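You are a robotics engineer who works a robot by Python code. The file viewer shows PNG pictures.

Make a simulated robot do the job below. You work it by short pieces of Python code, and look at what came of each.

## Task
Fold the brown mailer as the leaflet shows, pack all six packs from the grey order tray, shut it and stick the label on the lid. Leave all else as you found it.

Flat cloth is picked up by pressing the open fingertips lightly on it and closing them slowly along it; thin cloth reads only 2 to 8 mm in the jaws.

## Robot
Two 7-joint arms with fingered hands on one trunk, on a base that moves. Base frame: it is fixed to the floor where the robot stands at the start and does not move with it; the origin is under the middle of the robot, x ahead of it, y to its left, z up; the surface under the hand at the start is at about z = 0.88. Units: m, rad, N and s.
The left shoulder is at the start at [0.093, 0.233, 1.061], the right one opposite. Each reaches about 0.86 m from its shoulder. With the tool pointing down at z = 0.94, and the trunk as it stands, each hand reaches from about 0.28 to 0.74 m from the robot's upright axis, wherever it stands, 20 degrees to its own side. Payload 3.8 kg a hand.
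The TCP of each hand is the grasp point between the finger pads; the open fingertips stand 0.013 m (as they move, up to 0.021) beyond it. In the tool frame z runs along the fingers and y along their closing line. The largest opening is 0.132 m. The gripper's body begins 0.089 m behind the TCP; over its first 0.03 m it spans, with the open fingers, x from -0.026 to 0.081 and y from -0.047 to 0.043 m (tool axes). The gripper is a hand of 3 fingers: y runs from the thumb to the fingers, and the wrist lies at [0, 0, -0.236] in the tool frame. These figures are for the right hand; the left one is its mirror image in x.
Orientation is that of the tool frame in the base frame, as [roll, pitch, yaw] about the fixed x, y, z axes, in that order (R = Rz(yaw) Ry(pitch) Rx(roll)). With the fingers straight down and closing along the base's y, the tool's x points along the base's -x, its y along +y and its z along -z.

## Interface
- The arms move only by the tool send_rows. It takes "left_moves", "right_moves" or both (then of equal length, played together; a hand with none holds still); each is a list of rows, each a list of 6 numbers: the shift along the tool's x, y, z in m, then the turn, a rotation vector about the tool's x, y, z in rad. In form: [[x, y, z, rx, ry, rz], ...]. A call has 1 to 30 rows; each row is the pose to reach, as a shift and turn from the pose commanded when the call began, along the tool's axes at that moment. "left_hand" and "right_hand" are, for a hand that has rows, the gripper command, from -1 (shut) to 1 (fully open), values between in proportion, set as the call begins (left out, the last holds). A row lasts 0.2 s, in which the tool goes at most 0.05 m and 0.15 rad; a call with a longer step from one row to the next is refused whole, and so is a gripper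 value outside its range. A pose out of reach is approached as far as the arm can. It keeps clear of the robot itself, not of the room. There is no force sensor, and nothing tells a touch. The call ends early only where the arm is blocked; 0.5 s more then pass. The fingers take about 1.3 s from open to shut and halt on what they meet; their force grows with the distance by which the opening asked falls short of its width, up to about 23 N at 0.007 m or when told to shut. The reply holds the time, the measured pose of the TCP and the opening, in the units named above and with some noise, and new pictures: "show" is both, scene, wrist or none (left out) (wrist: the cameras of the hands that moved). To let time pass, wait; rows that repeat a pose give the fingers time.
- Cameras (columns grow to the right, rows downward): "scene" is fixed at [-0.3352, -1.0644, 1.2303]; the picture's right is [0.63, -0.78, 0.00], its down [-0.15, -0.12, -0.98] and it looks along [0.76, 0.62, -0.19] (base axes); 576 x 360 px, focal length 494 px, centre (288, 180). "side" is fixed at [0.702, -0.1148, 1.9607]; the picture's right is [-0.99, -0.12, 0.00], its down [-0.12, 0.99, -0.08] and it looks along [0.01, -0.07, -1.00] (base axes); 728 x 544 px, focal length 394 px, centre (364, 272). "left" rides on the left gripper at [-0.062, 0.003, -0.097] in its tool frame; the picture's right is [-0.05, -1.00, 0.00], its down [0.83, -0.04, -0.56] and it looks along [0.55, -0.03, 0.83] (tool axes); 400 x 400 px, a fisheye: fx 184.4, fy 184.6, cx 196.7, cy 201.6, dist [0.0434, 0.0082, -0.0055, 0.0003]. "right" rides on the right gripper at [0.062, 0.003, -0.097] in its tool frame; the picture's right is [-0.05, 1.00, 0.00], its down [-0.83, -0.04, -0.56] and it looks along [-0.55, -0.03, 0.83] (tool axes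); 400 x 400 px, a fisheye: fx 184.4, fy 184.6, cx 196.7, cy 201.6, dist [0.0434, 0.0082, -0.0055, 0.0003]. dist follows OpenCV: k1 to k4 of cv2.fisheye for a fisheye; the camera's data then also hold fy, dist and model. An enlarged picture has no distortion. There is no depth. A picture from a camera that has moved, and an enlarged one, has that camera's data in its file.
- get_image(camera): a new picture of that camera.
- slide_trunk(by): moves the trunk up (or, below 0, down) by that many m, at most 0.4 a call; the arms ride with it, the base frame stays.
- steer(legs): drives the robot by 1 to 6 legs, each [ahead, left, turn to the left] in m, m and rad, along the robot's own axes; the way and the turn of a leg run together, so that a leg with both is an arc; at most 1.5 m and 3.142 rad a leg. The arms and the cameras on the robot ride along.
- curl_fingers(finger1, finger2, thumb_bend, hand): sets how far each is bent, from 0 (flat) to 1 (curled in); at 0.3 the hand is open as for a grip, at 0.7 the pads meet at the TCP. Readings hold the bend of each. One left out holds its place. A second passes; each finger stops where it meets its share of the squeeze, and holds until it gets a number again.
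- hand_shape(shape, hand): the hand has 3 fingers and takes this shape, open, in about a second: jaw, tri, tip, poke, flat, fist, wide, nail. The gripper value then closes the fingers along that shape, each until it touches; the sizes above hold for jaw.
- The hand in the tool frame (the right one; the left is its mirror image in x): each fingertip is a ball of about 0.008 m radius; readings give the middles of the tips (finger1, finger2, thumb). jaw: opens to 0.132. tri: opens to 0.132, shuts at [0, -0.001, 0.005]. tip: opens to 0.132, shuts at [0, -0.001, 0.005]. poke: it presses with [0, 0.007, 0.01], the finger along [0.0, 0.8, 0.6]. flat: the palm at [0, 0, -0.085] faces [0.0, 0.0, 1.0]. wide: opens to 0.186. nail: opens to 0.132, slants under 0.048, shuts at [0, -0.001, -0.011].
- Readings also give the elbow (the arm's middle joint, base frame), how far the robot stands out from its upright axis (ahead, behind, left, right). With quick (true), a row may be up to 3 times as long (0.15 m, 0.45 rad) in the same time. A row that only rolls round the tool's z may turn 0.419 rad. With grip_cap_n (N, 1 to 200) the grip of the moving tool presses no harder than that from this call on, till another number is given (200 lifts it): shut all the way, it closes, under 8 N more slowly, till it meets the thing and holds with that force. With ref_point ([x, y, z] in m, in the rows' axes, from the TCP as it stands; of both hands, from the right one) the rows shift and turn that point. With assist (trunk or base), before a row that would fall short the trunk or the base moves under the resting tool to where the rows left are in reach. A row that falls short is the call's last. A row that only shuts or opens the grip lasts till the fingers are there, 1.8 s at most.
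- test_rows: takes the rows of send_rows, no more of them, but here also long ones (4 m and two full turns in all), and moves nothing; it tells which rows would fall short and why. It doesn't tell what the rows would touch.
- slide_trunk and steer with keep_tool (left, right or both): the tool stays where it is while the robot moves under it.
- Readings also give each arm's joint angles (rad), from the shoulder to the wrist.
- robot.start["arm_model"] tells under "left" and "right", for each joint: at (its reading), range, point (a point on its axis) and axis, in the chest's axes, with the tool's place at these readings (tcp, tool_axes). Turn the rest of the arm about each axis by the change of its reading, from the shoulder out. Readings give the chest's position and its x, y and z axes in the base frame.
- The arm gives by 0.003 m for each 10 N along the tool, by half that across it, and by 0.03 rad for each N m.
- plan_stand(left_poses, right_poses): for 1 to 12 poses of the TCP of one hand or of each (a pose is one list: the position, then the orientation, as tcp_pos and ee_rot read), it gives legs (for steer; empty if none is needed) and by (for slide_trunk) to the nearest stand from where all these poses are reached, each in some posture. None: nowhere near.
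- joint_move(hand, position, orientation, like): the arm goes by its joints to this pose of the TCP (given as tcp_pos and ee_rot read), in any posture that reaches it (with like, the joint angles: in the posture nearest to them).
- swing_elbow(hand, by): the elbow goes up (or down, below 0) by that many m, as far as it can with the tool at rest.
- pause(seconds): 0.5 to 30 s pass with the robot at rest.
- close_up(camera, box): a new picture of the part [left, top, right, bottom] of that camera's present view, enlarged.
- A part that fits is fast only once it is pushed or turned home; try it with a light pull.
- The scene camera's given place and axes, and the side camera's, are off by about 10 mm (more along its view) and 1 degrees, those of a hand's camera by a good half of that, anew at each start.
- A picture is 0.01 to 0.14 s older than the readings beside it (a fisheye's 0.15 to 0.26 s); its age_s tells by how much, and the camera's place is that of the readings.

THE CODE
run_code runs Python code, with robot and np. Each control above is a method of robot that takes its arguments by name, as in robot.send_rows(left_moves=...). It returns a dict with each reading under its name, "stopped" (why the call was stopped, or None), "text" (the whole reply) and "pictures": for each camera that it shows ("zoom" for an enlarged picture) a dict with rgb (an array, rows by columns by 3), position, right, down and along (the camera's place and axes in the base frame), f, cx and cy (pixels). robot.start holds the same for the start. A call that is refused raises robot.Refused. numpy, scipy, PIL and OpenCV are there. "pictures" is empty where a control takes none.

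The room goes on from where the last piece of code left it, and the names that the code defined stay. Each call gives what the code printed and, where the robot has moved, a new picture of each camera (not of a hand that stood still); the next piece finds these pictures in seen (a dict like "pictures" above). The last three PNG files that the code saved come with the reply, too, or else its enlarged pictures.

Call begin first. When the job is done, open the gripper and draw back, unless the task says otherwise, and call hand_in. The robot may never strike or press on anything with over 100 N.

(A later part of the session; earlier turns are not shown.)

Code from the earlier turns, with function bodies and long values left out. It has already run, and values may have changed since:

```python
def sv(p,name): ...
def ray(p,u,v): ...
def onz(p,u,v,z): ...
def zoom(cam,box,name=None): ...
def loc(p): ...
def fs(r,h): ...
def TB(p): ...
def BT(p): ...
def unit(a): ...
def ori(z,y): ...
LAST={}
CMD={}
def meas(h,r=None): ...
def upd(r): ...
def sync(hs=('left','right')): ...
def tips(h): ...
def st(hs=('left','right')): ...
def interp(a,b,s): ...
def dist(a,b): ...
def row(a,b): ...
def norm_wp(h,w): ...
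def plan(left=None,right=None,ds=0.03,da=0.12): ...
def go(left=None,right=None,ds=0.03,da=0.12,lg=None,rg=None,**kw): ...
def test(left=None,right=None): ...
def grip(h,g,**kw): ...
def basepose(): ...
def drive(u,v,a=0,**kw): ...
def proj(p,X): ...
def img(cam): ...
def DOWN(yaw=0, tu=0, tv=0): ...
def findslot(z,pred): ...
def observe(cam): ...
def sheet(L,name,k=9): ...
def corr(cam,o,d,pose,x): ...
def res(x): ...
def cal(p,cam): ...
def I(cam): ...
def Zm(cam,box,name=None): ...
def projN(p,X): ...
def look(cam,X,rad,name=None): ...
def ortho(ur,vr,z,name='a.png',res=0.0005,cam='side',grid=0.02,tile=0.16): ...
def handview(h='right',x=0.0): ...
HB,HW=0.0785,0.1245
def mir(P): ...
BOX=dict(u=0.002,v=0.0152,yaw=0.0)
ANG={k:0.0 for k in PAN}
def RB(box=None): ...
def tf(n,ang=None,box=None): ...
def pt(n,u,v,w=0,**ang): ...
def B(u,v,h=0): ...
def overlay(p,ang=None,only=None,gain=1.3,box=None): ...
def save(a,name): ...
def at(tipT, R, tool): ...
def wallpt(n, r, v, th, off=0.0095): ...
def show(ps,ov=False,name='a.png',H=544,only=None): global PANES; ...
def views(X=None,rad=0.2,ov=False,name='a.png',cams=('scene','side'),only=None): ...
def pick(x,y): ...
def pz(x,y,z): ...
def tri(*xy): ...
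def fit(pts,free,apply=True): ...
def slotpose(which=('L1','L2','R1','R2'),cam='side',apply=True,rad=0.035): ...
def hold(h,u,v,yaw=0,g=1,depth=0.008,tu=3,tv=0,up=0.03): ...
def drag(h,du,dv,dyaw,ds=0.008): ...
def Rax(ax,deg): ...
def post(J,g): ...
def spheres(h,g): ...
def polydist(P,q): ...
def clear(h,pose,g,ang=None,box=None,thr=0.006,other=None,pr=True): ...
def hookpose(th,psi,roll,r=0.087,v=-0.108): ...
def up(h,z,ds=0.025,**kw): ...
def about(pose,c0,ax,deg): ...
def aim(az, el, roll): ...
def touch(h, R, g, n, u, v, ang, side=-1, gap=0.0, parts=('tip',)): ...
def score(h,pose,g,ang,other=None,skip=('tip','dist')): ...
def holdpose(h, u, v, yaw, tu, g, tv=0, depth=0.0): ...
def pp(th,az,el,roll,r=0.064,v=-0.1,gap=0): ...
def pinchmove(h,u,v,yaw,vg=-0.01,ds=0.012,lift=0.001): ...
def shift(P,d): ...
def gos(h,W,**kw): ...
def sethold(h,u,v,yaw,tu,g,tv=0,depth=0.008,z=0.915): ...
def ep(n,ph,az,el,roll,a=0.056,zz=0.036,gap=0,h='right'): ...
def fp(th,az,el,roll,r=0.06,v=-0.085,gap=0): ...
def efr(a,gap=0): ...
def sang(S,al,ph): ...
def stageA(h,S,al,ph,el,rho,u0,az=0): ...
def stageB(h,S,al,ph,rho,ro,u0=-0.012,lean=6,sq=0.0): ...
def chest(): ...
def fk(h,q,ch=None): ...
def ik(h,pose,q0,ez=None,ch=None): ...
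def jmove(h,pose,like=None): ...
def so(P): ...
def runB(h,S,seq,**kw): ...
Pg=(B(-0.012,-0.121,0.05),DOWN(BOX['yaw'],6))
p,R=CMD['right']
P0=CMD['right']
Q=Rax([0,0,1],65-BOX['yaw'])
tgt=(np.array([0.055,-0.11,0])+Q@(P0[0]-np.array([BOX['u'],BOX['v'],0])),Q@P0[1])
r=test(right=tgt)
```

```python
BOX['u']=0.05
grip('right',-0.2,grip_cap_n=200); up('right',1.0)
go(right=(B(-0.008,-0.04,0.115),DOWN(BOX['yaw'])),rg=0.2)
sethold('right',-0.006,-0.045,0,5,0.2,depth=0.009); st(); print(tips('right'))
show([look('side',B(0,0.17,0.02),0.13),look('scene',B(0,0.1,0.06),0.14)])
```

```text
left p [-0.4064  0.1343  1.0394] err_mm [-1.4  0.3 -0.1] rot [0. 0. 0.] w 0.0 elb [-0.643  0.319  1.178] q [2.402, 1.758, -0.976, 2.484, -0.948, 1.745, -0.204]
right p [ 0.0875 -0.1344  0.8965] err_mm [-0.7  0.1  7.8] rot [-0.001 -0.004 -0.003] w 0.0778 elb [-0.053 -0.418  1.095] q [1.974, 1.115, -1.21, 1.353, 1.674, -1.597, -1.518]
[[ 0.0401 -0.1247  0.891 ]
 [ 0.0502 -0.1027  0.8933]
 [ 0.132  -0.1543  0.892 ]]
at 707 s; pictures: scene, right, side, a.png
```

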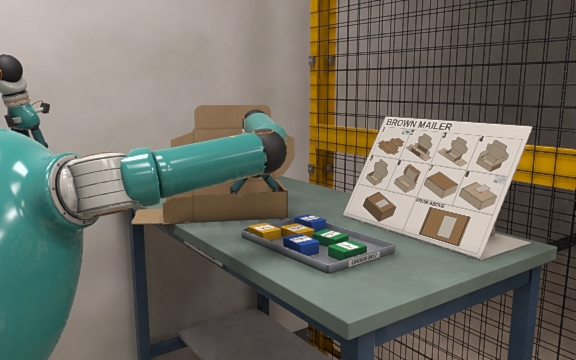

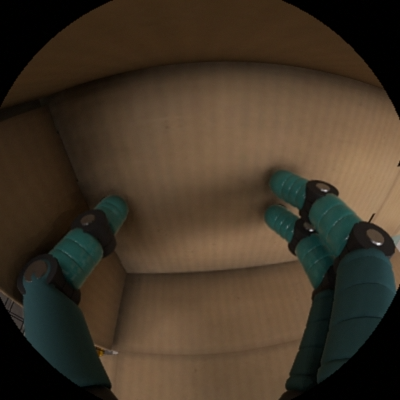

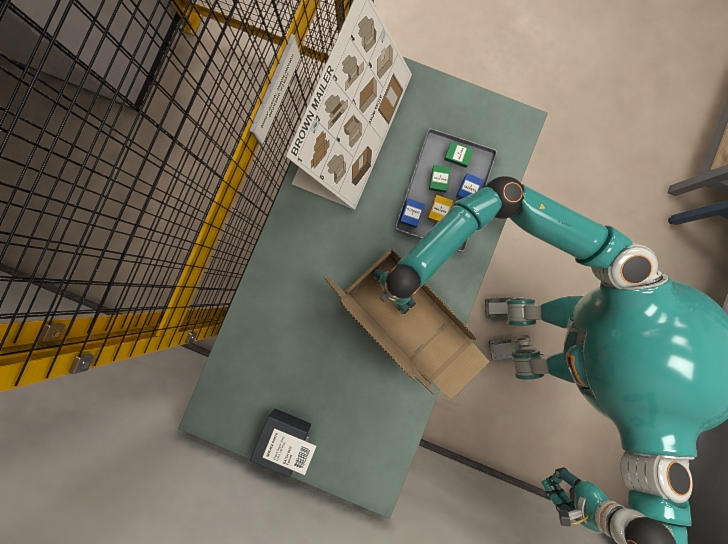

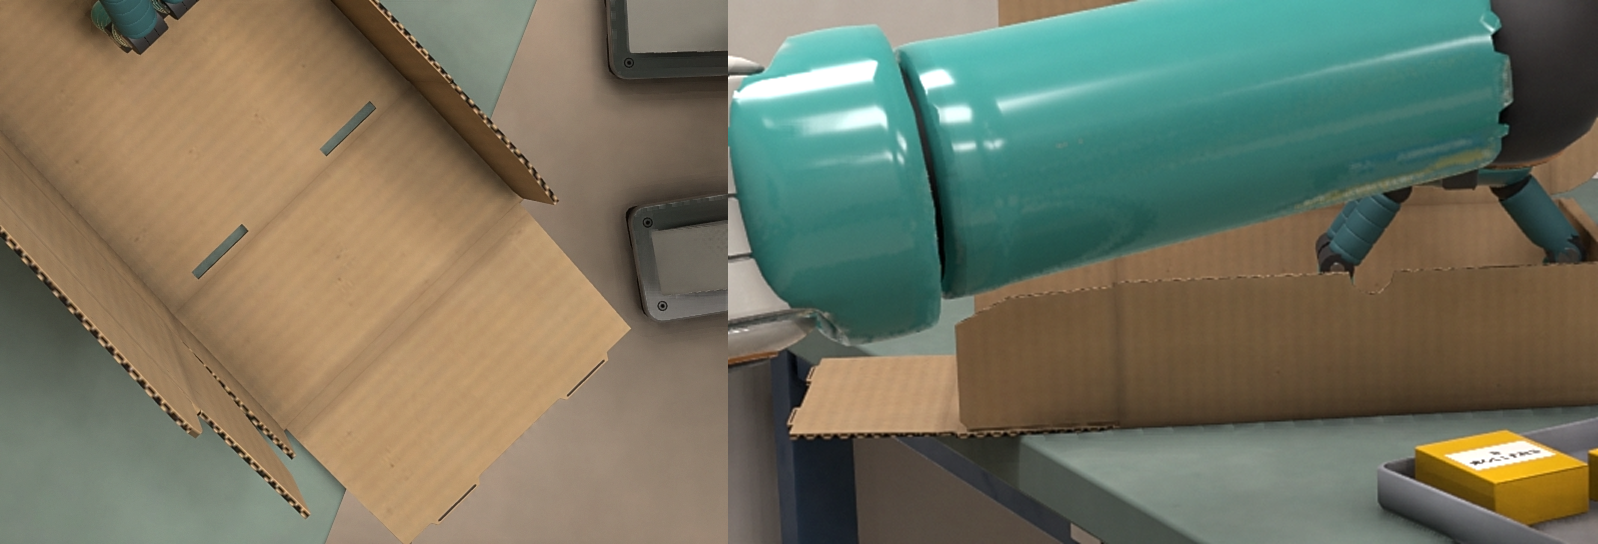

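```python
fit([('innerL',-.073,.2738,630,328),('base',-.0415,.1183,348,128),('base',.0415,.1183,220,251),('earFL',-HB-.055,.195,556,202),('earBL',HB+.055,.195,293,457),('flapL',.276,.177,306,515)],['u','v','yaw','front','back','lid'])
RHd=('right',CMD['right'],0.2)
EL=[(-6,-103,35,-90),(20,-100,35,-90),(45,-95,36,-90),(70,-90,38,-90),(90,-85,38,-90),(105,-80,38,-90),(120,-75,38,-90)]
for roll in (90,0):
  print('roll',roll)
  for a in EL: print(a[0],end=''); clear('left',ep('earBL',*a[:3],roll,h='left'),-1,dict(earBL=a[0]),other=RHd,thr=0.006)
print(np.round(RB().T@CMD['left'][1],2))
for a in (EL[0],EL[3],EL[-1]):
  for roll in (90,0):
    for ez in (1.0,1.1):
      q,e,el=ik('left',ep('earBL',*a[:3],roll,h='left'),np.array([1.8,1.1,-1.1,1.7,-1.7,1.0,0]),ez); print(a[0],roll,np.round(q,2),np.round(e,3),el)
save(np.zeros((8,8,3),np.uint8),'a.png')
```

```text
{'u': 0.0476, 'v': -0.1084, 'yaw': 65.2641, 'front': 86.905, 'back': 87.3761, 'lid': -0.5374} res [0.9 0.3 0.3 0.3 0.4 0.6]
roll 90
-6    f1mid/earBL:-2 f1dist/earBL:-1 f1tip/earBL:0
20    f1dist/earBL:-1 f1mid/earBL:-0 f1tip/earBL:-0
45    f1dist/earBL:-2 f1tip/earBL:-0 f1mid/earBL:0
70    f1dist/earBL:-2 f1tip/earBL:-0 f1mid/earBL:0
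90    f1dist/earBL:-2 f1tip/earBL:0 f2dist/earBL:0 f1mid/earBL:1 f2tip/earBL:2 f2mid/earBL:3 thtip/earBL:6
105    f2dist/earBL:-1 f2tip/earBL:0 f2mid/earBL:1 f1dist/earBL:3 f1tip/earBL:4 thtip/earBL:6
120    f2dist/earBL:-1 f2tip/earBL:0 f2mid/earBL:1
roll 0
-6    thdist/earBL:-9 thmid/earBL:-4 thtip/earBL:0 f1tip/earBL:5
20    thdist/earBL:-4 thmid/earBL:-1 thtip/earBL:-0 f1tip/earBL:1 f1dist/earBL:5
45    f1tip/earBL:-0 thtip/earBL:3 thdist/earBL:3 f1dist/earBL:4
70    f1tip/earBL:-0 f1dist/earBL:3
90    f1tip/earBL:0 f1dist/earBL:2
105    f1tip/earBL:0 f1dist/earBL:2
120    f1tip/earBL:0 f1dist/earBL:1
[[-0.77  0.61  0.21]
 [ 0.58  0.8  -0.16]
 [-0.26  0.   -0.97]]
-6 90 [ 1.63  1.17 -0.97  1.88 -1.5   0.71  2.99] [0.004 0.02 ] [-0.4832  0.3281  1.0276]
-6 90 [ 2.    1.26 -1.48  1.91 -1.33  0.43  2.99] [0.    0.002] [-0.4815  0.3243  1.1066]
-6 0 [ 1.54  1.11 -0.82  1.93 -1.64  0.82 -1.61] [0. 0.] [-0.4788  0.3229  1.    ]
-6 0 [ 1.97  1.25 -1.43  1.94 -1.43  0.46 -1.63] [0. 0.] [-0.4806  0.3249  1.0999]
70 90 [ 1.64  0.96 -0.91  2.11 -2.13  1.04 -2.51] [0. 0.] [-0.4296  0.2978  1.0001]
70 90 [ 2.02  1.1  -1.38  2.12 -2.13  0.74 -2.27] [0. 0.] [-0.4341  0.3025  1.1   ]
70 0 [ 1.65  0.96 -0.94  2.16 -2.18  1.05 -0.87] [0. 0.] [-0.4292  0.2976  1.    ]
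70 0 [ 2.02  1.09 -1.41  2.17 -2.21  0.76 -0.61] [0. 0.] [-0.4315  0.301   1.1   ]
120 90 [ 1.77  0.7  -1.02  2.03 -2.42  1.32 -2.11] [0. 0.] [-0.3583  0.2375  1.0001]
120 90 [ 2.1   0.81 -1.4   2.04 -2.35  1.07 -1.84] [0. 0.] [-0.3608  0.2436  1.1   ]
120 0 [ 1.76  0.73 -1.03  2.06 -2.43  1.29 -0.54] [0. 0.] [-0.3668  0.2468  1.    ]
120 0 [ 2.09  0.85 -1.43  2.06 -2.37  1.05 -0.25] [0. 0.] [-0.3678  0.2509  1.1   ]
at 707 s; pictures: a.png
```

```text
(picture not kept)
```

```python
ANG['lid']=0
def ebl(a,gap=0): return ep('earBL',*a,a=0.058,zz=0.038,h='left',gap=gap)
EL=[(-6,-103,35,-90),(20,-100,35,-90),(45,-95,36,-90),(70,-90,38,-90),(90,-85,38,-90),(105,-80,38,-90),(121,-75,38,-90)]
for a in EL: print(a[0],end=''); clear('left',ebl(a),-1,dict(earBL=a[0]),other=RHd,thr=0.006)
pre=[(np.array([-0.27,0.06,1.0]),aim(-85,50,-80)),shift(ebl(EL[0]),[0.012,0.05,0.02]),ebl(EL[0],0.006)]
for w in plan(left=pre,ds=0.03,da=0.3)['left']: print(np.round(ik('left',w,np.array([2,1.2,-1.2,2,-1.4,1,0]),1.1)[2],3),end=''); clear('left',w,-1,thr=0.008)
test(left=pre+[ebl(a) for a in EL])
save(np.zeros((8,8,3),np.uint8),'a.png')
```

```text
-6    f2tip/earBL:0 f2dist/earBL:0
20    f2tip/earBL:-0 f2dist/earBL:2
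45    f2tip/earBL:-0 f2dist/earBL:3 thtip/earBL:6
70    f2tip/earBL:0 thtip/earBL:2 thdist/earBL:3 f2dist/earBL:4
90    thtip/earBL:-0 thdist/earBL:1 f2tip/earBL:1 f1tip/earBL:3 f2dist/earBL:6
105    thtip/earBL:-0 f1tip/earBL:1 thdist/earBL:1 f2tip/earBL:3 f1dist/earBL:6
121    f1tip/earBL:0 thtip/earBL:1 thdist/earBL:2 f1dist/earBL:4
[-0.549  0.343  1.1  ]    
[-0.562  0.345  1.1  ]    
[-0.571  0.346  1.1  ]    
[-0.578  0.346  1.1  ]    
[-0.575  0.347  1.094]    
[-0.558  0.347  1.073]    
[-0.584  0.346  1.1  ]    
[-0.582  0.346  1.1  ]    
[-0.575  0.346  1.1  ]    
[-0.564  0.345  1.1  ]    
[-0.55   0.343  1.1  ]    
[-0.533  0.34   1.1  ]    
[-0.507  0.334  1.1  ]    
[-0.481  0.325  1.1  ]    
left hand would fall short: row 1 (row 1: joint 4 at its end (1 is at the shoulder); short by 0.006 m and 0.035 rad; another posture of the arm reaches the last pose; with assist the robot looks for a place from which the rows are in reach)
left fingertips at the last pose, as now bent (base frame): [[0.551, -0.018, 0.927], [0.539, -0.039, 0.927], [0.545, -0.028, 0.93]]
at 710 s; pictures: scene, side, a.png
```

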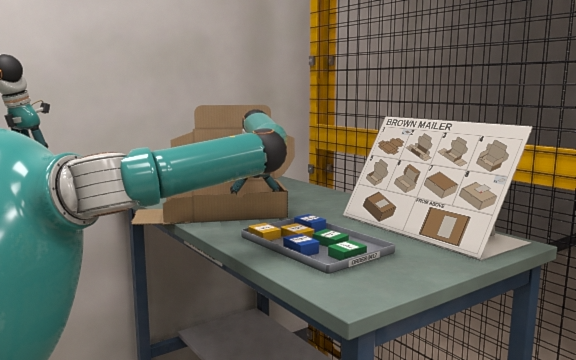

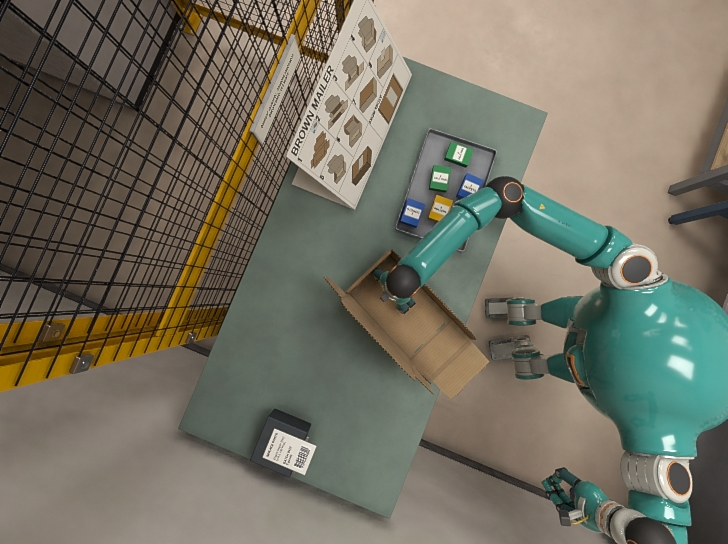

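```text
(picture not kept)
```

```python
pre[0]=(np.array([-0.23,0.07,1.0]),aim(-85,65,-80))
for w in plan(left=pre,ds=0.03,da=0.3)['left']: clear('left',w,-1,thr=0.008)
r=test(left=pre+[ebl(a) for a in EL])
if 'every row' in r['text']:
    ok=go(left=pre,ds=0.025); st(['left'])
    ok=ok and go(left=[ebl(a) for a in EL],ds=0.008,da=0.08); upd(robot.pause(seconds=20)); st()
    go(left=[ebl(EL[5]),ebl(EL[4]),shift(ebl(EL[4]),[0,0.035,0.02])],ds=0.012); upd(robot.pause(seconds=1))
ANG['earBL']=91; show([look('side',B(0,0.12,0.04),0.11),look('right',B(0,0.12,0.04),0.1)],ov=True,only=['base','earBL','back','front','earFL'])
```

```text
every row is in reach
left fingertips at the last pose, as now bent (base frame): [[0.551, -0.018, 0.927], [0.539, -0.039, 0.927], [0.545, -0.028, 0.93]]
left p [-0.0633  0.0685  0.9259] err_mm [ 2.1 -0.4 -1.2] rot [-0.001 -0.004  0.004] w 0.0 elb [-0.478  0.332  1.066] q [1.822, 1.236, -1.196, 1.895, -1.433, 0.595, -0.11]
left p [-0.0363 -0.0545  0.9316] err_mm [-0.2  0.3  0.9] rot [ 0.001 -0.003  0.   ] w 0.0 elb [-0.354  0.245  1.062] q [1.991, 0.78, -1.225, 2.026, -2.344, 1.183, 1.18]
right p [ 0.088  -0.1338  0.897 ] err_mm [-0.3  0.7  8.3] rot [ 0.003 -0.002 -0.003] w 0.0775 elb [-0.053 -0.417  1.097] q [2.018, 1.126, -1.253, 1.351, 1.703, -1.585, -1.522]
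at 745 s; pictures: scene, left, side, a.png
```

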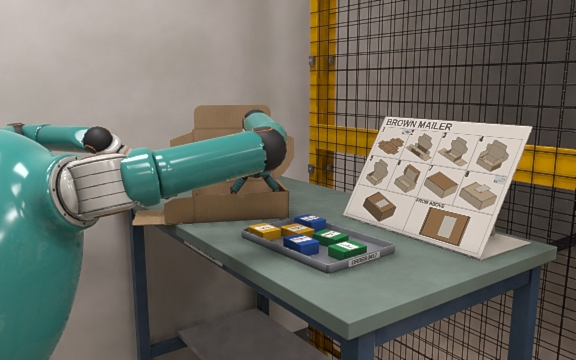

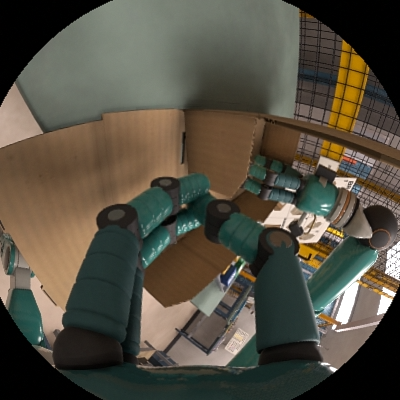

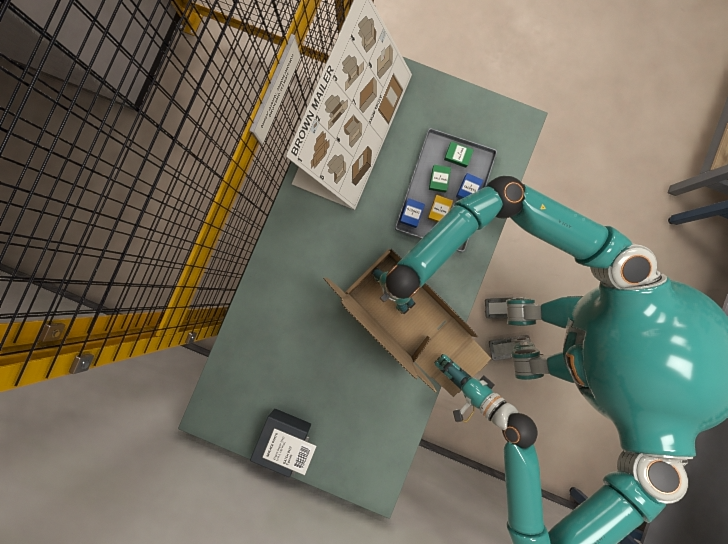

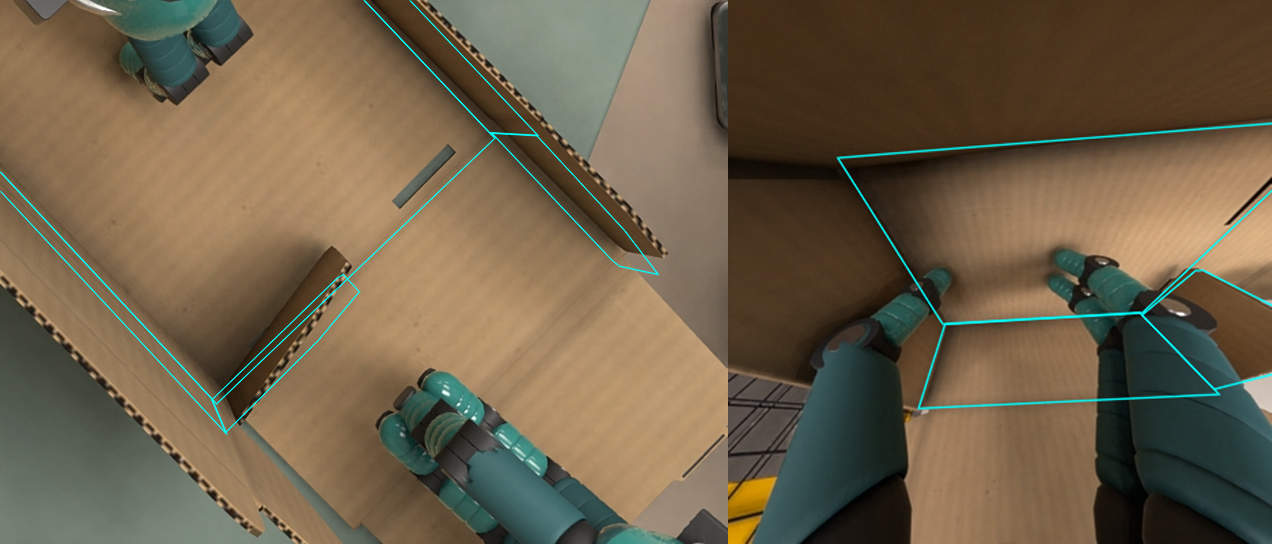

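```python
go(left=shift(CMD['left'],[-0.03,0.13,0.04]))
show([look('side',B(0,0.17,0.02),0.13),look('side',B(0,-0.1,0.06),0.13)])
```

```text
at 749 s; pictures: scene, left, side, a.png
```

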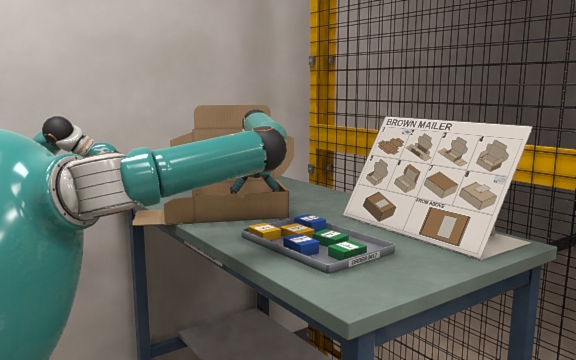

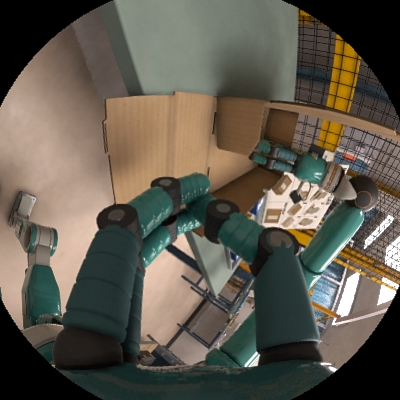

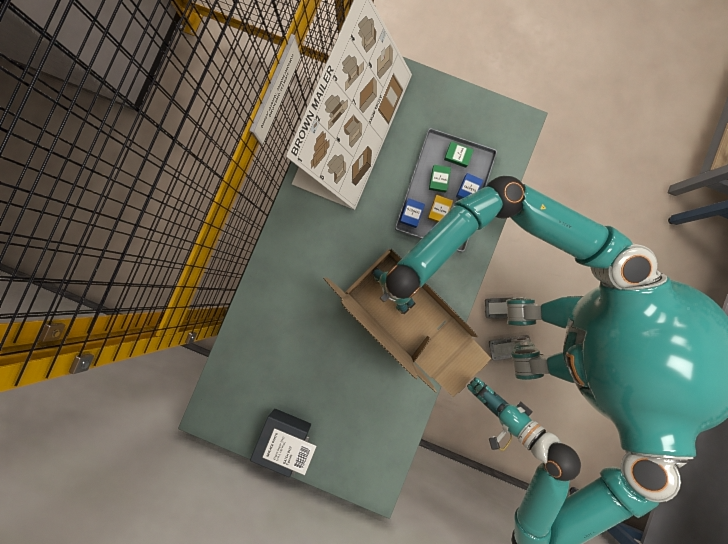

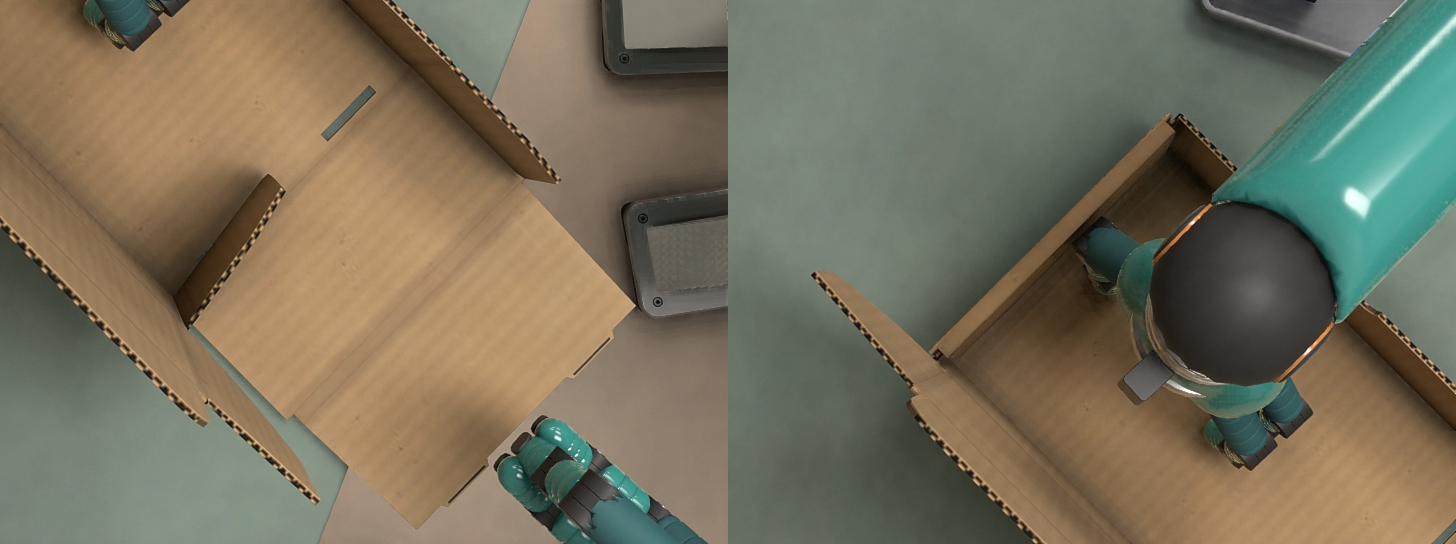

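```python
fit([('innerL',-.073,.2738,636,305),('innerL',.073,.2738,416,529),('base',-.0415,.1183,348,113),('earFL',-HB-.055,.195,559,181),('earBL',HB+.055,.195,284,191),('flapL',.276,.177,319,501),('flapR',.276,-.177,813,274),('front',-.1505,-.1215,1179,115)],['u','v','yaw','front','back','earBL'])
def efl(a,gap=0): return ep('earFL',*a,a=0.057,zz=0.04,h='left',gap=gap)
EFL=[(-6,-65,60,-75),(20,-70,58,-75),(45,-78,52,-80),(70,-88,45,-85),(90,-95,42,-90),(105,-100,40,-90),(119,-105,40,-90)]
for a in EFL: print(a[0],np.round(efl(a)[0]-0.236*efl(a)[1][:,2],2),end=''); clear('left',efl(a),-1,dict(earFL=a[0]),other=RHd,thr=0.006)
pre=[shift(efl(EFL[0]),[0.0,0.06,0.06]),shift(efl(EFL[0]),[-0.012,0.03,0.01]),efl(EFL[0],0.005)]
for w in plan(left=pre,ds=0.03,da=0.3)['left']: clear('left',w,-1,thr=0.008)
test(left=pre+[efl(a) for a in EFL])
save(np.zeros((8,8,3),np.uint8),'a.png')
```

```text
{'u': 0.0477, 'v': -0.1103, 'yaw': 67.0136, 'front': 86.7798, 'back': 87.1697, 'earBL': 97.8915} res [1.2 0.5 0.2 0.1 0.2 0.5 0.1 0.9]
-6 [-0.27 -0.15  1.13]    f1tip/earFL:0 f1dist/earFL:0
20 [-0.27 -0.11  1.13]    f1tip/earFL:-0 f1dist/earFL:2
45 [-0.27 -0.07  1.12]    f1tip/earFL:0 f1dist/earFL:4 thtip/earFL:5 thdist/earFL:5
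70 [-0.26 -0.03  1.1 ]    f1tip/earFL:0 thtip/earFL:2 thdist/earFL:2 f1dist/earFL:4
90 [-0.24  0.    1.09]    thtip/earFL:-0 thdist/earFL:1 f1tip/earFL:2 f2tip/earFL:4
105 [-0.22  0.01  1.08]    thtip/earFL:0 thdist/earFL:1 f2tip/earFL:1 f1tip/earFL:4
119 [-0.19  0.03  1.08]    cam/flapL:-4 f1dist/earBL:-3 f2tip/earFL:0 thtip/earFL:0 thdist/earFL:2 f1mid/earBL:2 f2dist/earFL:4
    
    
    
    
    
    
    
    
    
every row is in reach
left fingertips at the last pose, as now bent (base frame): [[0.569, -0.065, 0.917], [0.549, -0.079, 0.916], [0.559, -0.072, 0.92]]
at 751 s; pictures: scene, side, a.png
```

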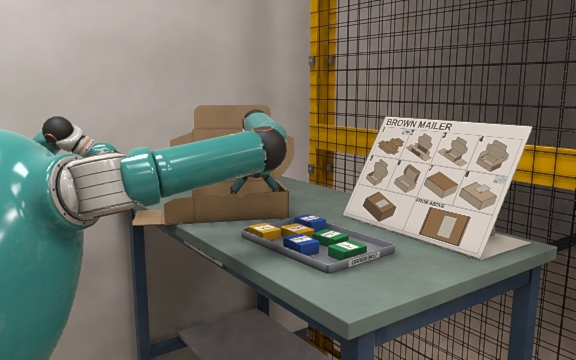

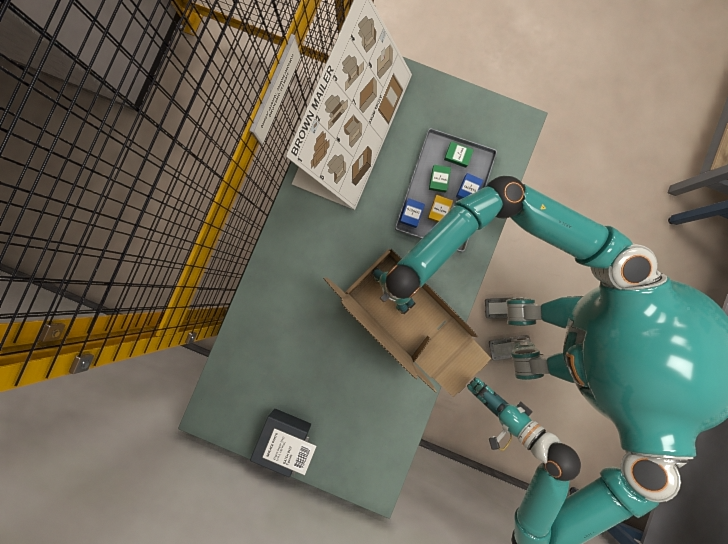

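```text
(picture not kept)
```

```python
def efl(a,gap=0): return ep('earFL',*a,a=0.057 if a[0]<80 else 0.048,zz=0.04,h='left',gap=gap)
EFL[-2]=(105,-96,42,-90); EFL[-1]=(117,-98,42,-90)
clear('left',efl(EFL[-1]),-1,dict(earFL=117),other=RHd,thr=0.006)
ok=go(left=pre,ds=0.025); st(['left'])
ok=ok and go(left=[efl(a) for a in EFL],ds=0.008,da=0.08); upd(robot.pause(seconds=20)); st()
go(left=[efl(EFL[5]),efl(EFL[4]),shift(efl(EFL[4]),[0,0.035,0.02])],ds=0.012)
go(left=(B(-0.02,0.3,0.09),aim(-85,50,-90)),ds=0.025); upd(robot.pause(seconds=0.5))
ANG['earFL']=91; show([look('side',B(0,0.17,0.02),0.13),look('side',B(0,-0.1,0.06),0.13)])
```

```text
f2tip/earFL:0 thtip/earFL:1 thdist/earFL:2 f2dist/earFL:4
left p [-0.1149 -0.1549  0.9162] err_mm [ 41.6  -8.1 -11.5] rot [0.004 0.    0.002] w 0.0 elb [-0.29   0.131  1.096] q [2.187, 0.422, -1.21, 1.897, -1.948, 1.602, 1.22]
left p [-0.0237 -0.0992  0.9182] err_mm [ 36.4 -11.1 -14.7] rot [-0.006  0.009  0.001] w 0.0 elb [-0.345  0.232  1.042] q [1.92, 0.714, -1.148, 1.833, -2.028, 0.972, 0.618]
right p [ 0.0906 -0.1333  0.8984] err_mm [2.4 1.1 9.7] rot [ 0.001 -0.002 -0.015] w 0.0745 elb [-0.053 -0.412  1.099] q [2.007, 1.114, -1.258, 1.332, 1.702, -1.578, -1.522]
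at 785 s; pictures: scene, left, side, a.png
```

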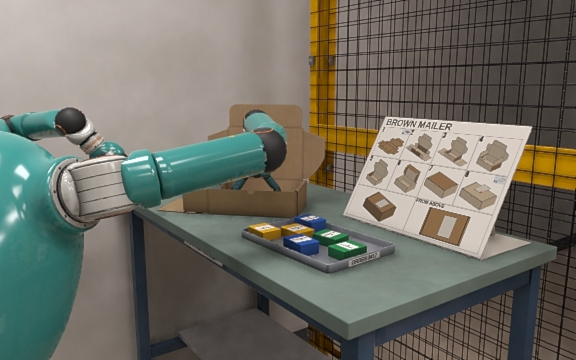

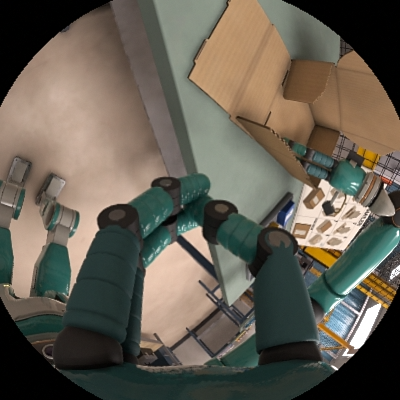

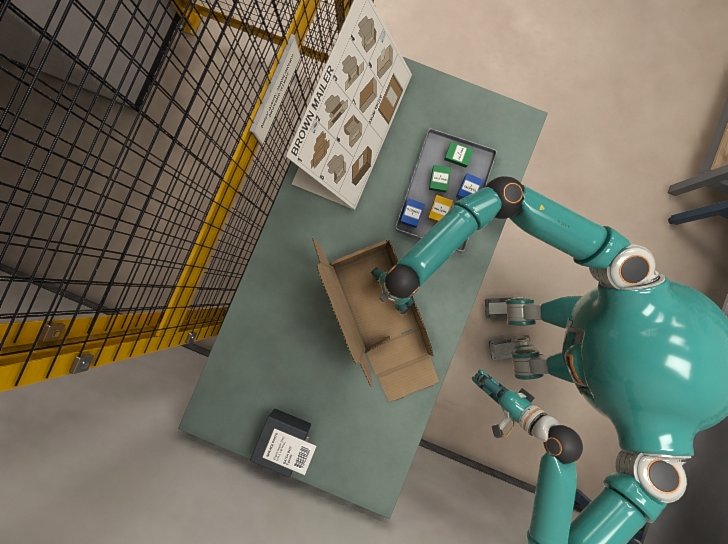

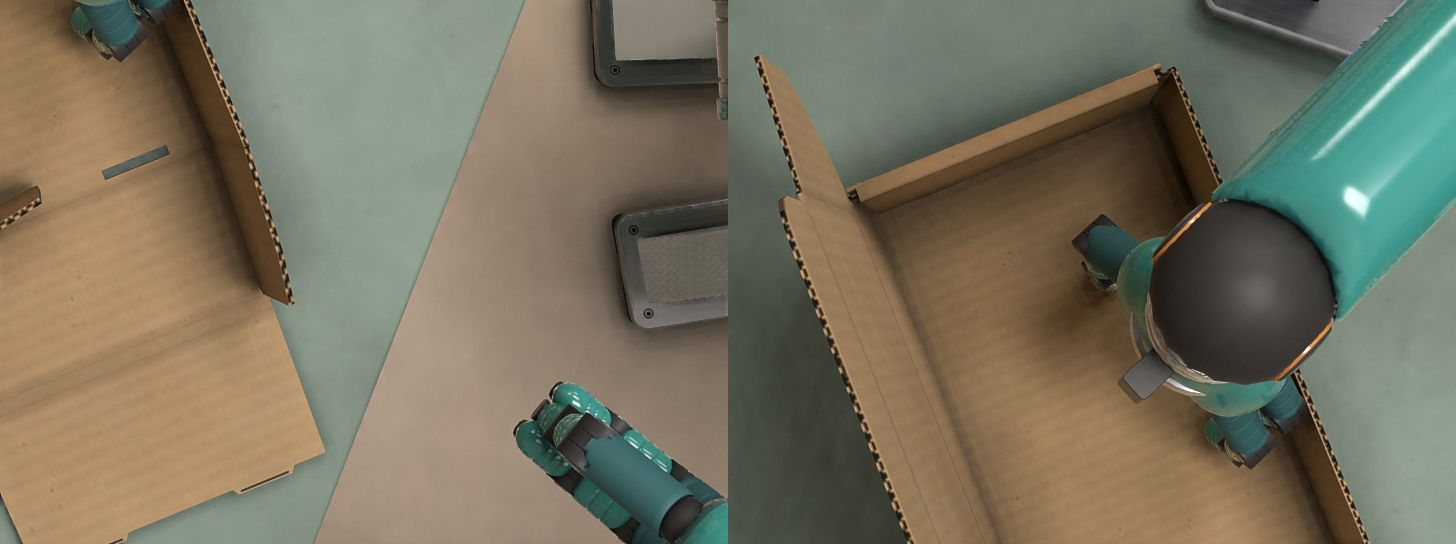

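```python
print([k for k in LAST]); sync(['left'])
def extra(r): return [l for l in r['text'].split('\n') if l.split(':')[0] not in r or l.split(':')[0] in('stopped',)]
def go(left=None,right=None,ds=0.03,da=0.12,lg=None,rg=None,tol=0.015,**kw):
    out=plan(left,right,ds,da); n=len(next(iter(out.values())))
    for i in range(0,n,30):
        a={h+'_moves':[row(CMD[h],x) for x in out[h][i:i+30]] for h in out}
        if i==0:
            if lg is not None: a['left_hand']=lg
            if rg is not None: a['right_hand']=rg
        r=robot.send_rows(**a,**kw); upd(r); ex_=extra(r); new=[k for k in r if k not in KEYS]
        if ex_ or new: print('NOTE',ex_,{k:r[k] for k in new})
        if r['stopped']:
            print('STOPPED',r['stopped']); sync(list(out)); return False
        for h in out: CMD[h]=out[h][i:i+30][-1]
        for h in out:
            d=dist(meas(h),CMD[h])
            if d[0]>tol or d[1]>0.08 or any('short' in str(x) for x in ex_+[r[k] for k in new]):
                print('OFF PATH',h,np.round(meas(h)[0]-CMD[h][0],4),round(d[1],3)); sync([h]); return False
    return True
KEYS=set(robot.start.keys())
fit([('innerL',-.073,.2738,324,452),('base',-.0415,.1183,136,162),('earFL',-HB-.055,.195,292,303),('earBL',HB+.055,.195,40,199),('flapR',.276,-.177,758,58),('front',-.1505,-.1215,1173,70)],['u','v','yaw','front','back','earBL','earFL'])
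st(); views(B(0,0,0.06),0.25,ov=True);
```

```text
['stopped', 'text', 't', 'left_tcp_pos', 'left_ee_rot', 'left_width', 'left_shape', 'left_bend', 'left_fingertips', 'left_joint angles', 'left_elbow', 'right_tcp_pos', 'right_ee_rot', 'right_width', 'right_shape', 'right_bend', 'right_fingertips', 'right_joint angles', 'right_elbow', "left joints allow a turn about the tool's z of", 'trunk travel left (down, up)', 'robot x, y, heading', 'stands out', 'chest position', 'chest axes', 'taken', "right joints allow a turn about the tool's z of", 'right hand out of reach, approached as far as the arm can', 'cut short', 'stopped in row 6 (right hand)', 'stopped in leg 1', 'left hand out of reach, approached as far as the arm can']
{'u': 0.1164, 'v': -0.1058, 'yaw': 44.053, 'front': 85.0812, 'back': 87.4473, 'earBL': 98.6768, 'earFL': 3.4242} res [1.  0.6 0.3 0.8 0.6 0.1]
left p [-0.1937 -0.0188  0.9613] err_mm [0. 0. 0.] rot [0. 0. 0.] w 0.0 elb [-0.441  0.306  1.102] q [2.011, 1.127, -1.009, 2.44, -1.843, 1.302, 1.054]
right p [ 0.0897 -0.1334  0.8975] err_mm [1.5 1.1 8.8] rot [ 0.001 -0.002 -0.004] w 0.0749 elb [-0.056 -0.412  1.101] q [2.019, 1.124, -1.253, 1.346, 1.703, -1.587, -1.524]
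at 788 s; pictures: a.png
```

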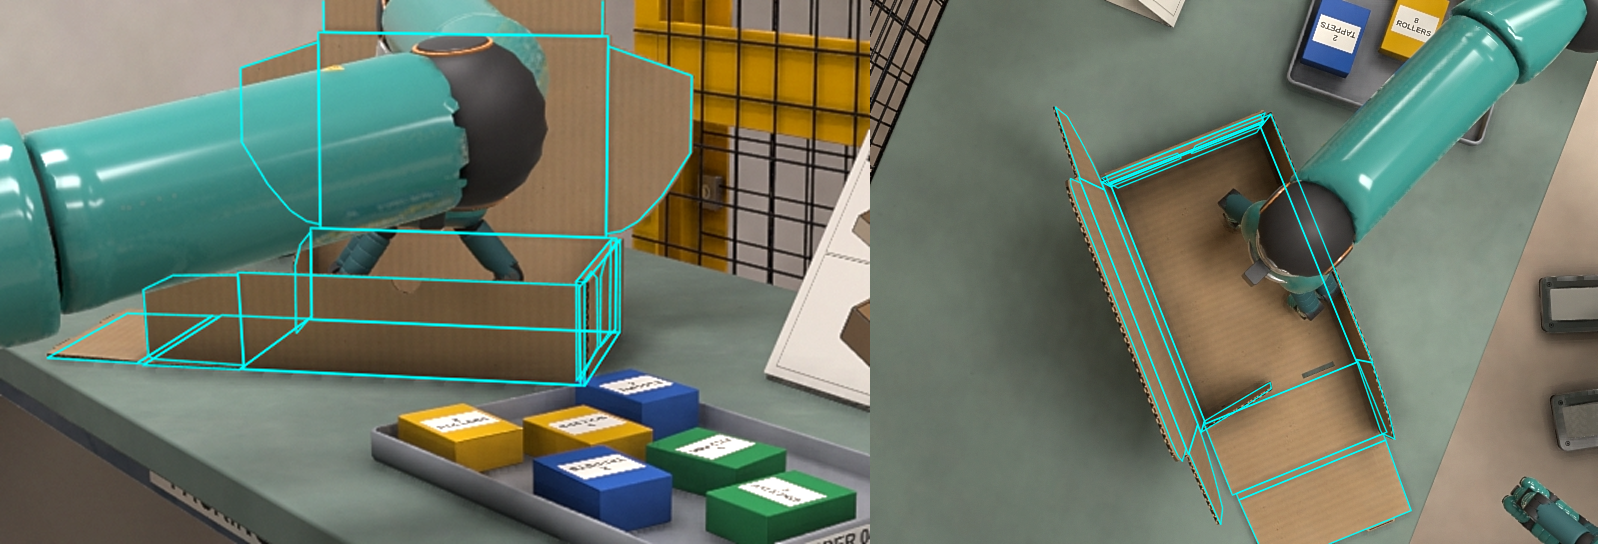

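```python
print({k:LAST[k] for k in LAST if k not in KEYS})
for k in [k for k in LAST if k not in KEYS]: del LAST[k]
up('right',0.915); sethold('right',-0.006,-0.03,0,5,0.6,depth=0.009); st(['right']); RHd=('right',CMD['right'],0.6)
ANG['front']=86.5
EFL=[(-6,-55,55,-75),(20,-62,55,-75),(45,-72,52,-80),(70,-84,47,-85),(90,-92,44,-90),(105,-96,42,-90),(117,-98,42,-90)]
for a in EFL: print(a[0],np.round(efl(a)[0]-0.236*efl(a)[1][:,2],2),end=''); clear('left',efl(a),-1,dict(earFL=a[0]),other=RHd,thr=0.006)
pre=[shift(efl(EFL[0]),[-0.015,0.05,0.03]),efl(EFL[0],0.005)]
for w in plan(left=pre,ds=0.03,da=0.3)['left']: clear('left',w,-1,thr=0.008)
r=test(left=pre+[efl(a) for a in EFL])
ok=go(left=pre,ds=0.025); st(['left'])
show([look('side',B(0,0.17,0.02),0.13),look('side',B(0,-0.1,0.06),0.13)],ov=True)
```

```text
{"left joints allow a turn about the tool's z of": [4.189, -2.094], 'taken': '', "right joints allow a turn about the tool's z of": [4.538, -1.396], 'right hand out of reach, approached as far as the arm can': 'row 1', 'cut short': 'leg 1', 'stopped in row 6 (right hand)': 'the arm was blocked; the commanded pose is now the measured one', 'stopped in leg 1': "the robot was blocked (the scanner: something stands in the base's way); the commanded pose is now the measured one", 'left hand out of reach, approached as far as the arm can': 'row 4 (row 4: joint 4 at its end (1 is at the shoulder); short by 0.015 m and 0.0 rad)'}
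NOTE [] {"right joints allow a turn about the tool's z of": [4.538, -1.396]}
NOTE [] {"right joints allow a turn about the tool's z of": [4.363, -1.571]}
NOTE [] {"right joints allow a turn about the tool's z of": [4.363, -1.571]}
NOTE [] {"right joints allow a turn about the tool's z of": [4.189, -1.571]}
right p [ 0.1322 -0.1318  0.8961] err_mm [-0.8 -0.2  7.6] rot [ 0.003 -0.005 -0.001] w 0.1033 elb [-0.052 -0.389  1.096] q [2.005, 1.031, -1.251, 1.126, 1.637, -1.587, -1.302]
-6 [-0.21 -0.03  1.12]    f1tip/earFL:-0 f1dist/earFL:1
20 [-0.19  0.    1.12]    f1tip/earFL:-0 f1dist/earFL:3
45 [-0.17  0.04  1.12]    f1tip/earFL:-0 thdist/earFL:4 f1dist/earFL:4 thtip/earFL:4 thmid/earFL:6
70 [-0.14  0.08  1.11]    f1tip/earFL:-0 thtip/earFL:0 thdist/earFL:1 f1dist/earFL:5 thmid/earFL:5
90 [-0.11  0.09  1.09]    thtip/earFL:0 thdist/earFL:1 f1tip/earFL:3 f2tip/earFL:3 thmid/earFL:5
105 [-0.1   0.1   1.09]    thtip/earFL:0 f2tip/earFL:1 thdist/earFL:1 f1tip/earFL:5 f2dist/earFL:5 thmid/earFL:6
117 [-0.08  0.1   1.09]    f2tip/earFL:0 thtip/earFL:1 thdist/earFL:2 f2dist/earFL:4
    
    
    
    
    
every row is in reach
left fingertips at the last pose, as now bent (base frame): [[0.616, -0.031, 0.928], [0.593, -0.038, 0.928], [0.604, -0.033, 0.931]]
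NOTE [] {"left joints allow a turn about the tool's z of": [4.014, -2.618]}
left p [-0.0847 -0.0614  0.9285] err_mm [-0.4 -0.5  1.2] rot [-0.001  0.002  0.001] w 0.0 elb [-0.348  0.229  1.098] q [2.073, 0.759, -1.206, 1.993, -1.957, 1.326, 0.81]
at 797 s; pictures: scene, right, left, side, a.png
```

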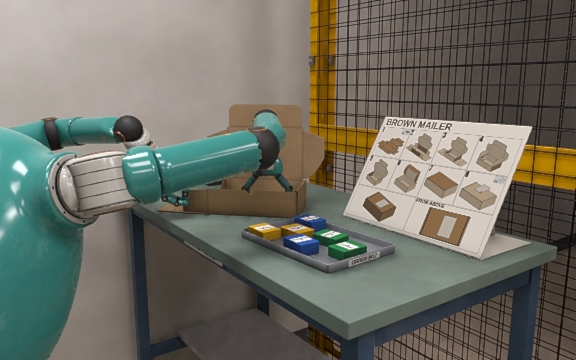

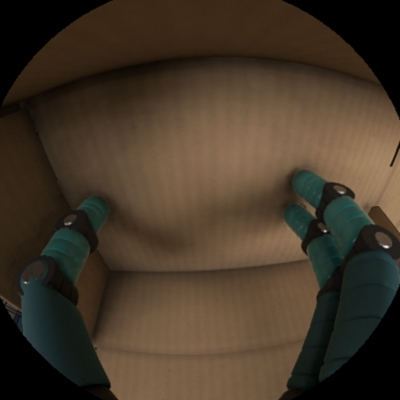

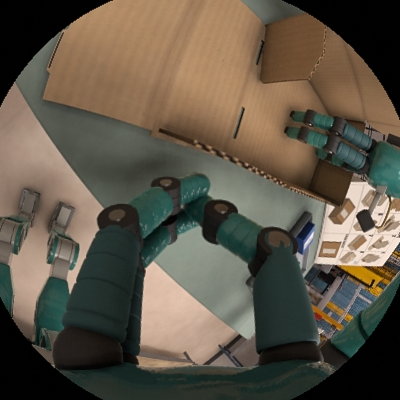

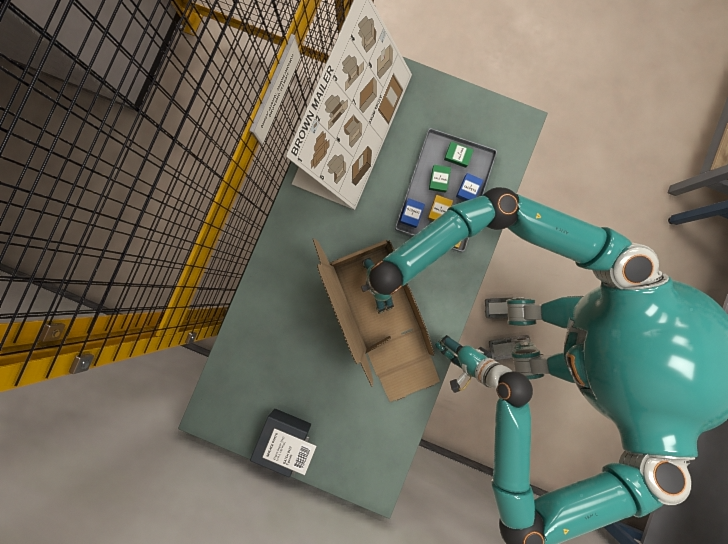

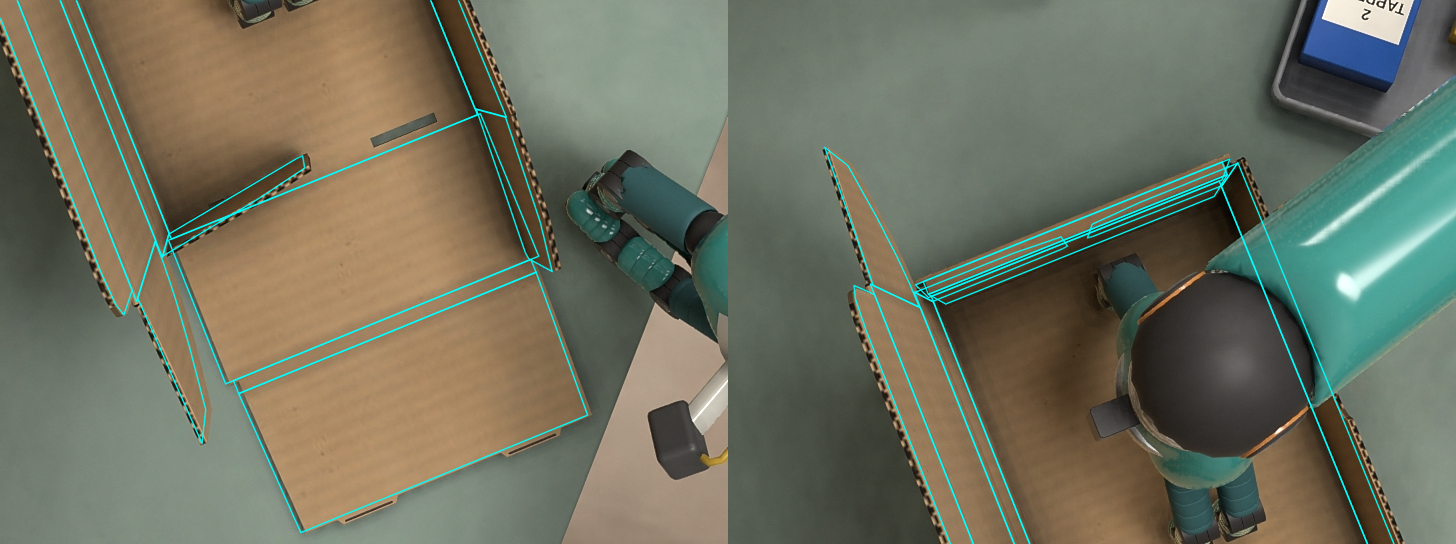

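```python
KEYS|={"left joints allow a turn about the tool's z of","right joints allow a turn about the tool's z of",'taken'}
BOX['u']-=0.0005; BOX['v']-=0.0007
ok=go(left=[efl(a) for a in EFL],ds=0.008,da=0.08)
if ok:
    upd(robot.pause(seconds=20)); st()
    go(left=[efl(EFL[5]),efl(EFL[4]),shift(efl(EFL[4]),[0,0.035,0.02]),shift(efl(EFL[4]),[0,0.09,0.05])],ds=0.012); upd(robot.pause(seconds=0.5))
ANG['earFL']=92; show([look('side',B(0,0.15,0.02),0.13),look('left',B(0,0.12,0.04),0.1)],ov=True,only=['base','earBL','back','front','earFL'])
```

```text
left p [ 0.023  -0.0441  0.9324] err_mm [-2.1  0.1 -0.7] rot [-0.     0.002  0.006] w 0.0 elb [-0.342  0.225  1.031] q [1.871, 0.67, -0.993, 1.344, -1.401, 1.019, -0.436]
right p [ 0.132  -0.1322  0.8966] err_mm [-0.9 -0.7  8.1] rot [-0.001 -0.009 -0.001] w 0.1056 elb [-0.053 -0.388  1.097] q [2.005, 1.031, -1.253, 1.126, 1.634, -1.587, -1.3]
at 828 s; pictures: scene, left, side, a.png
```

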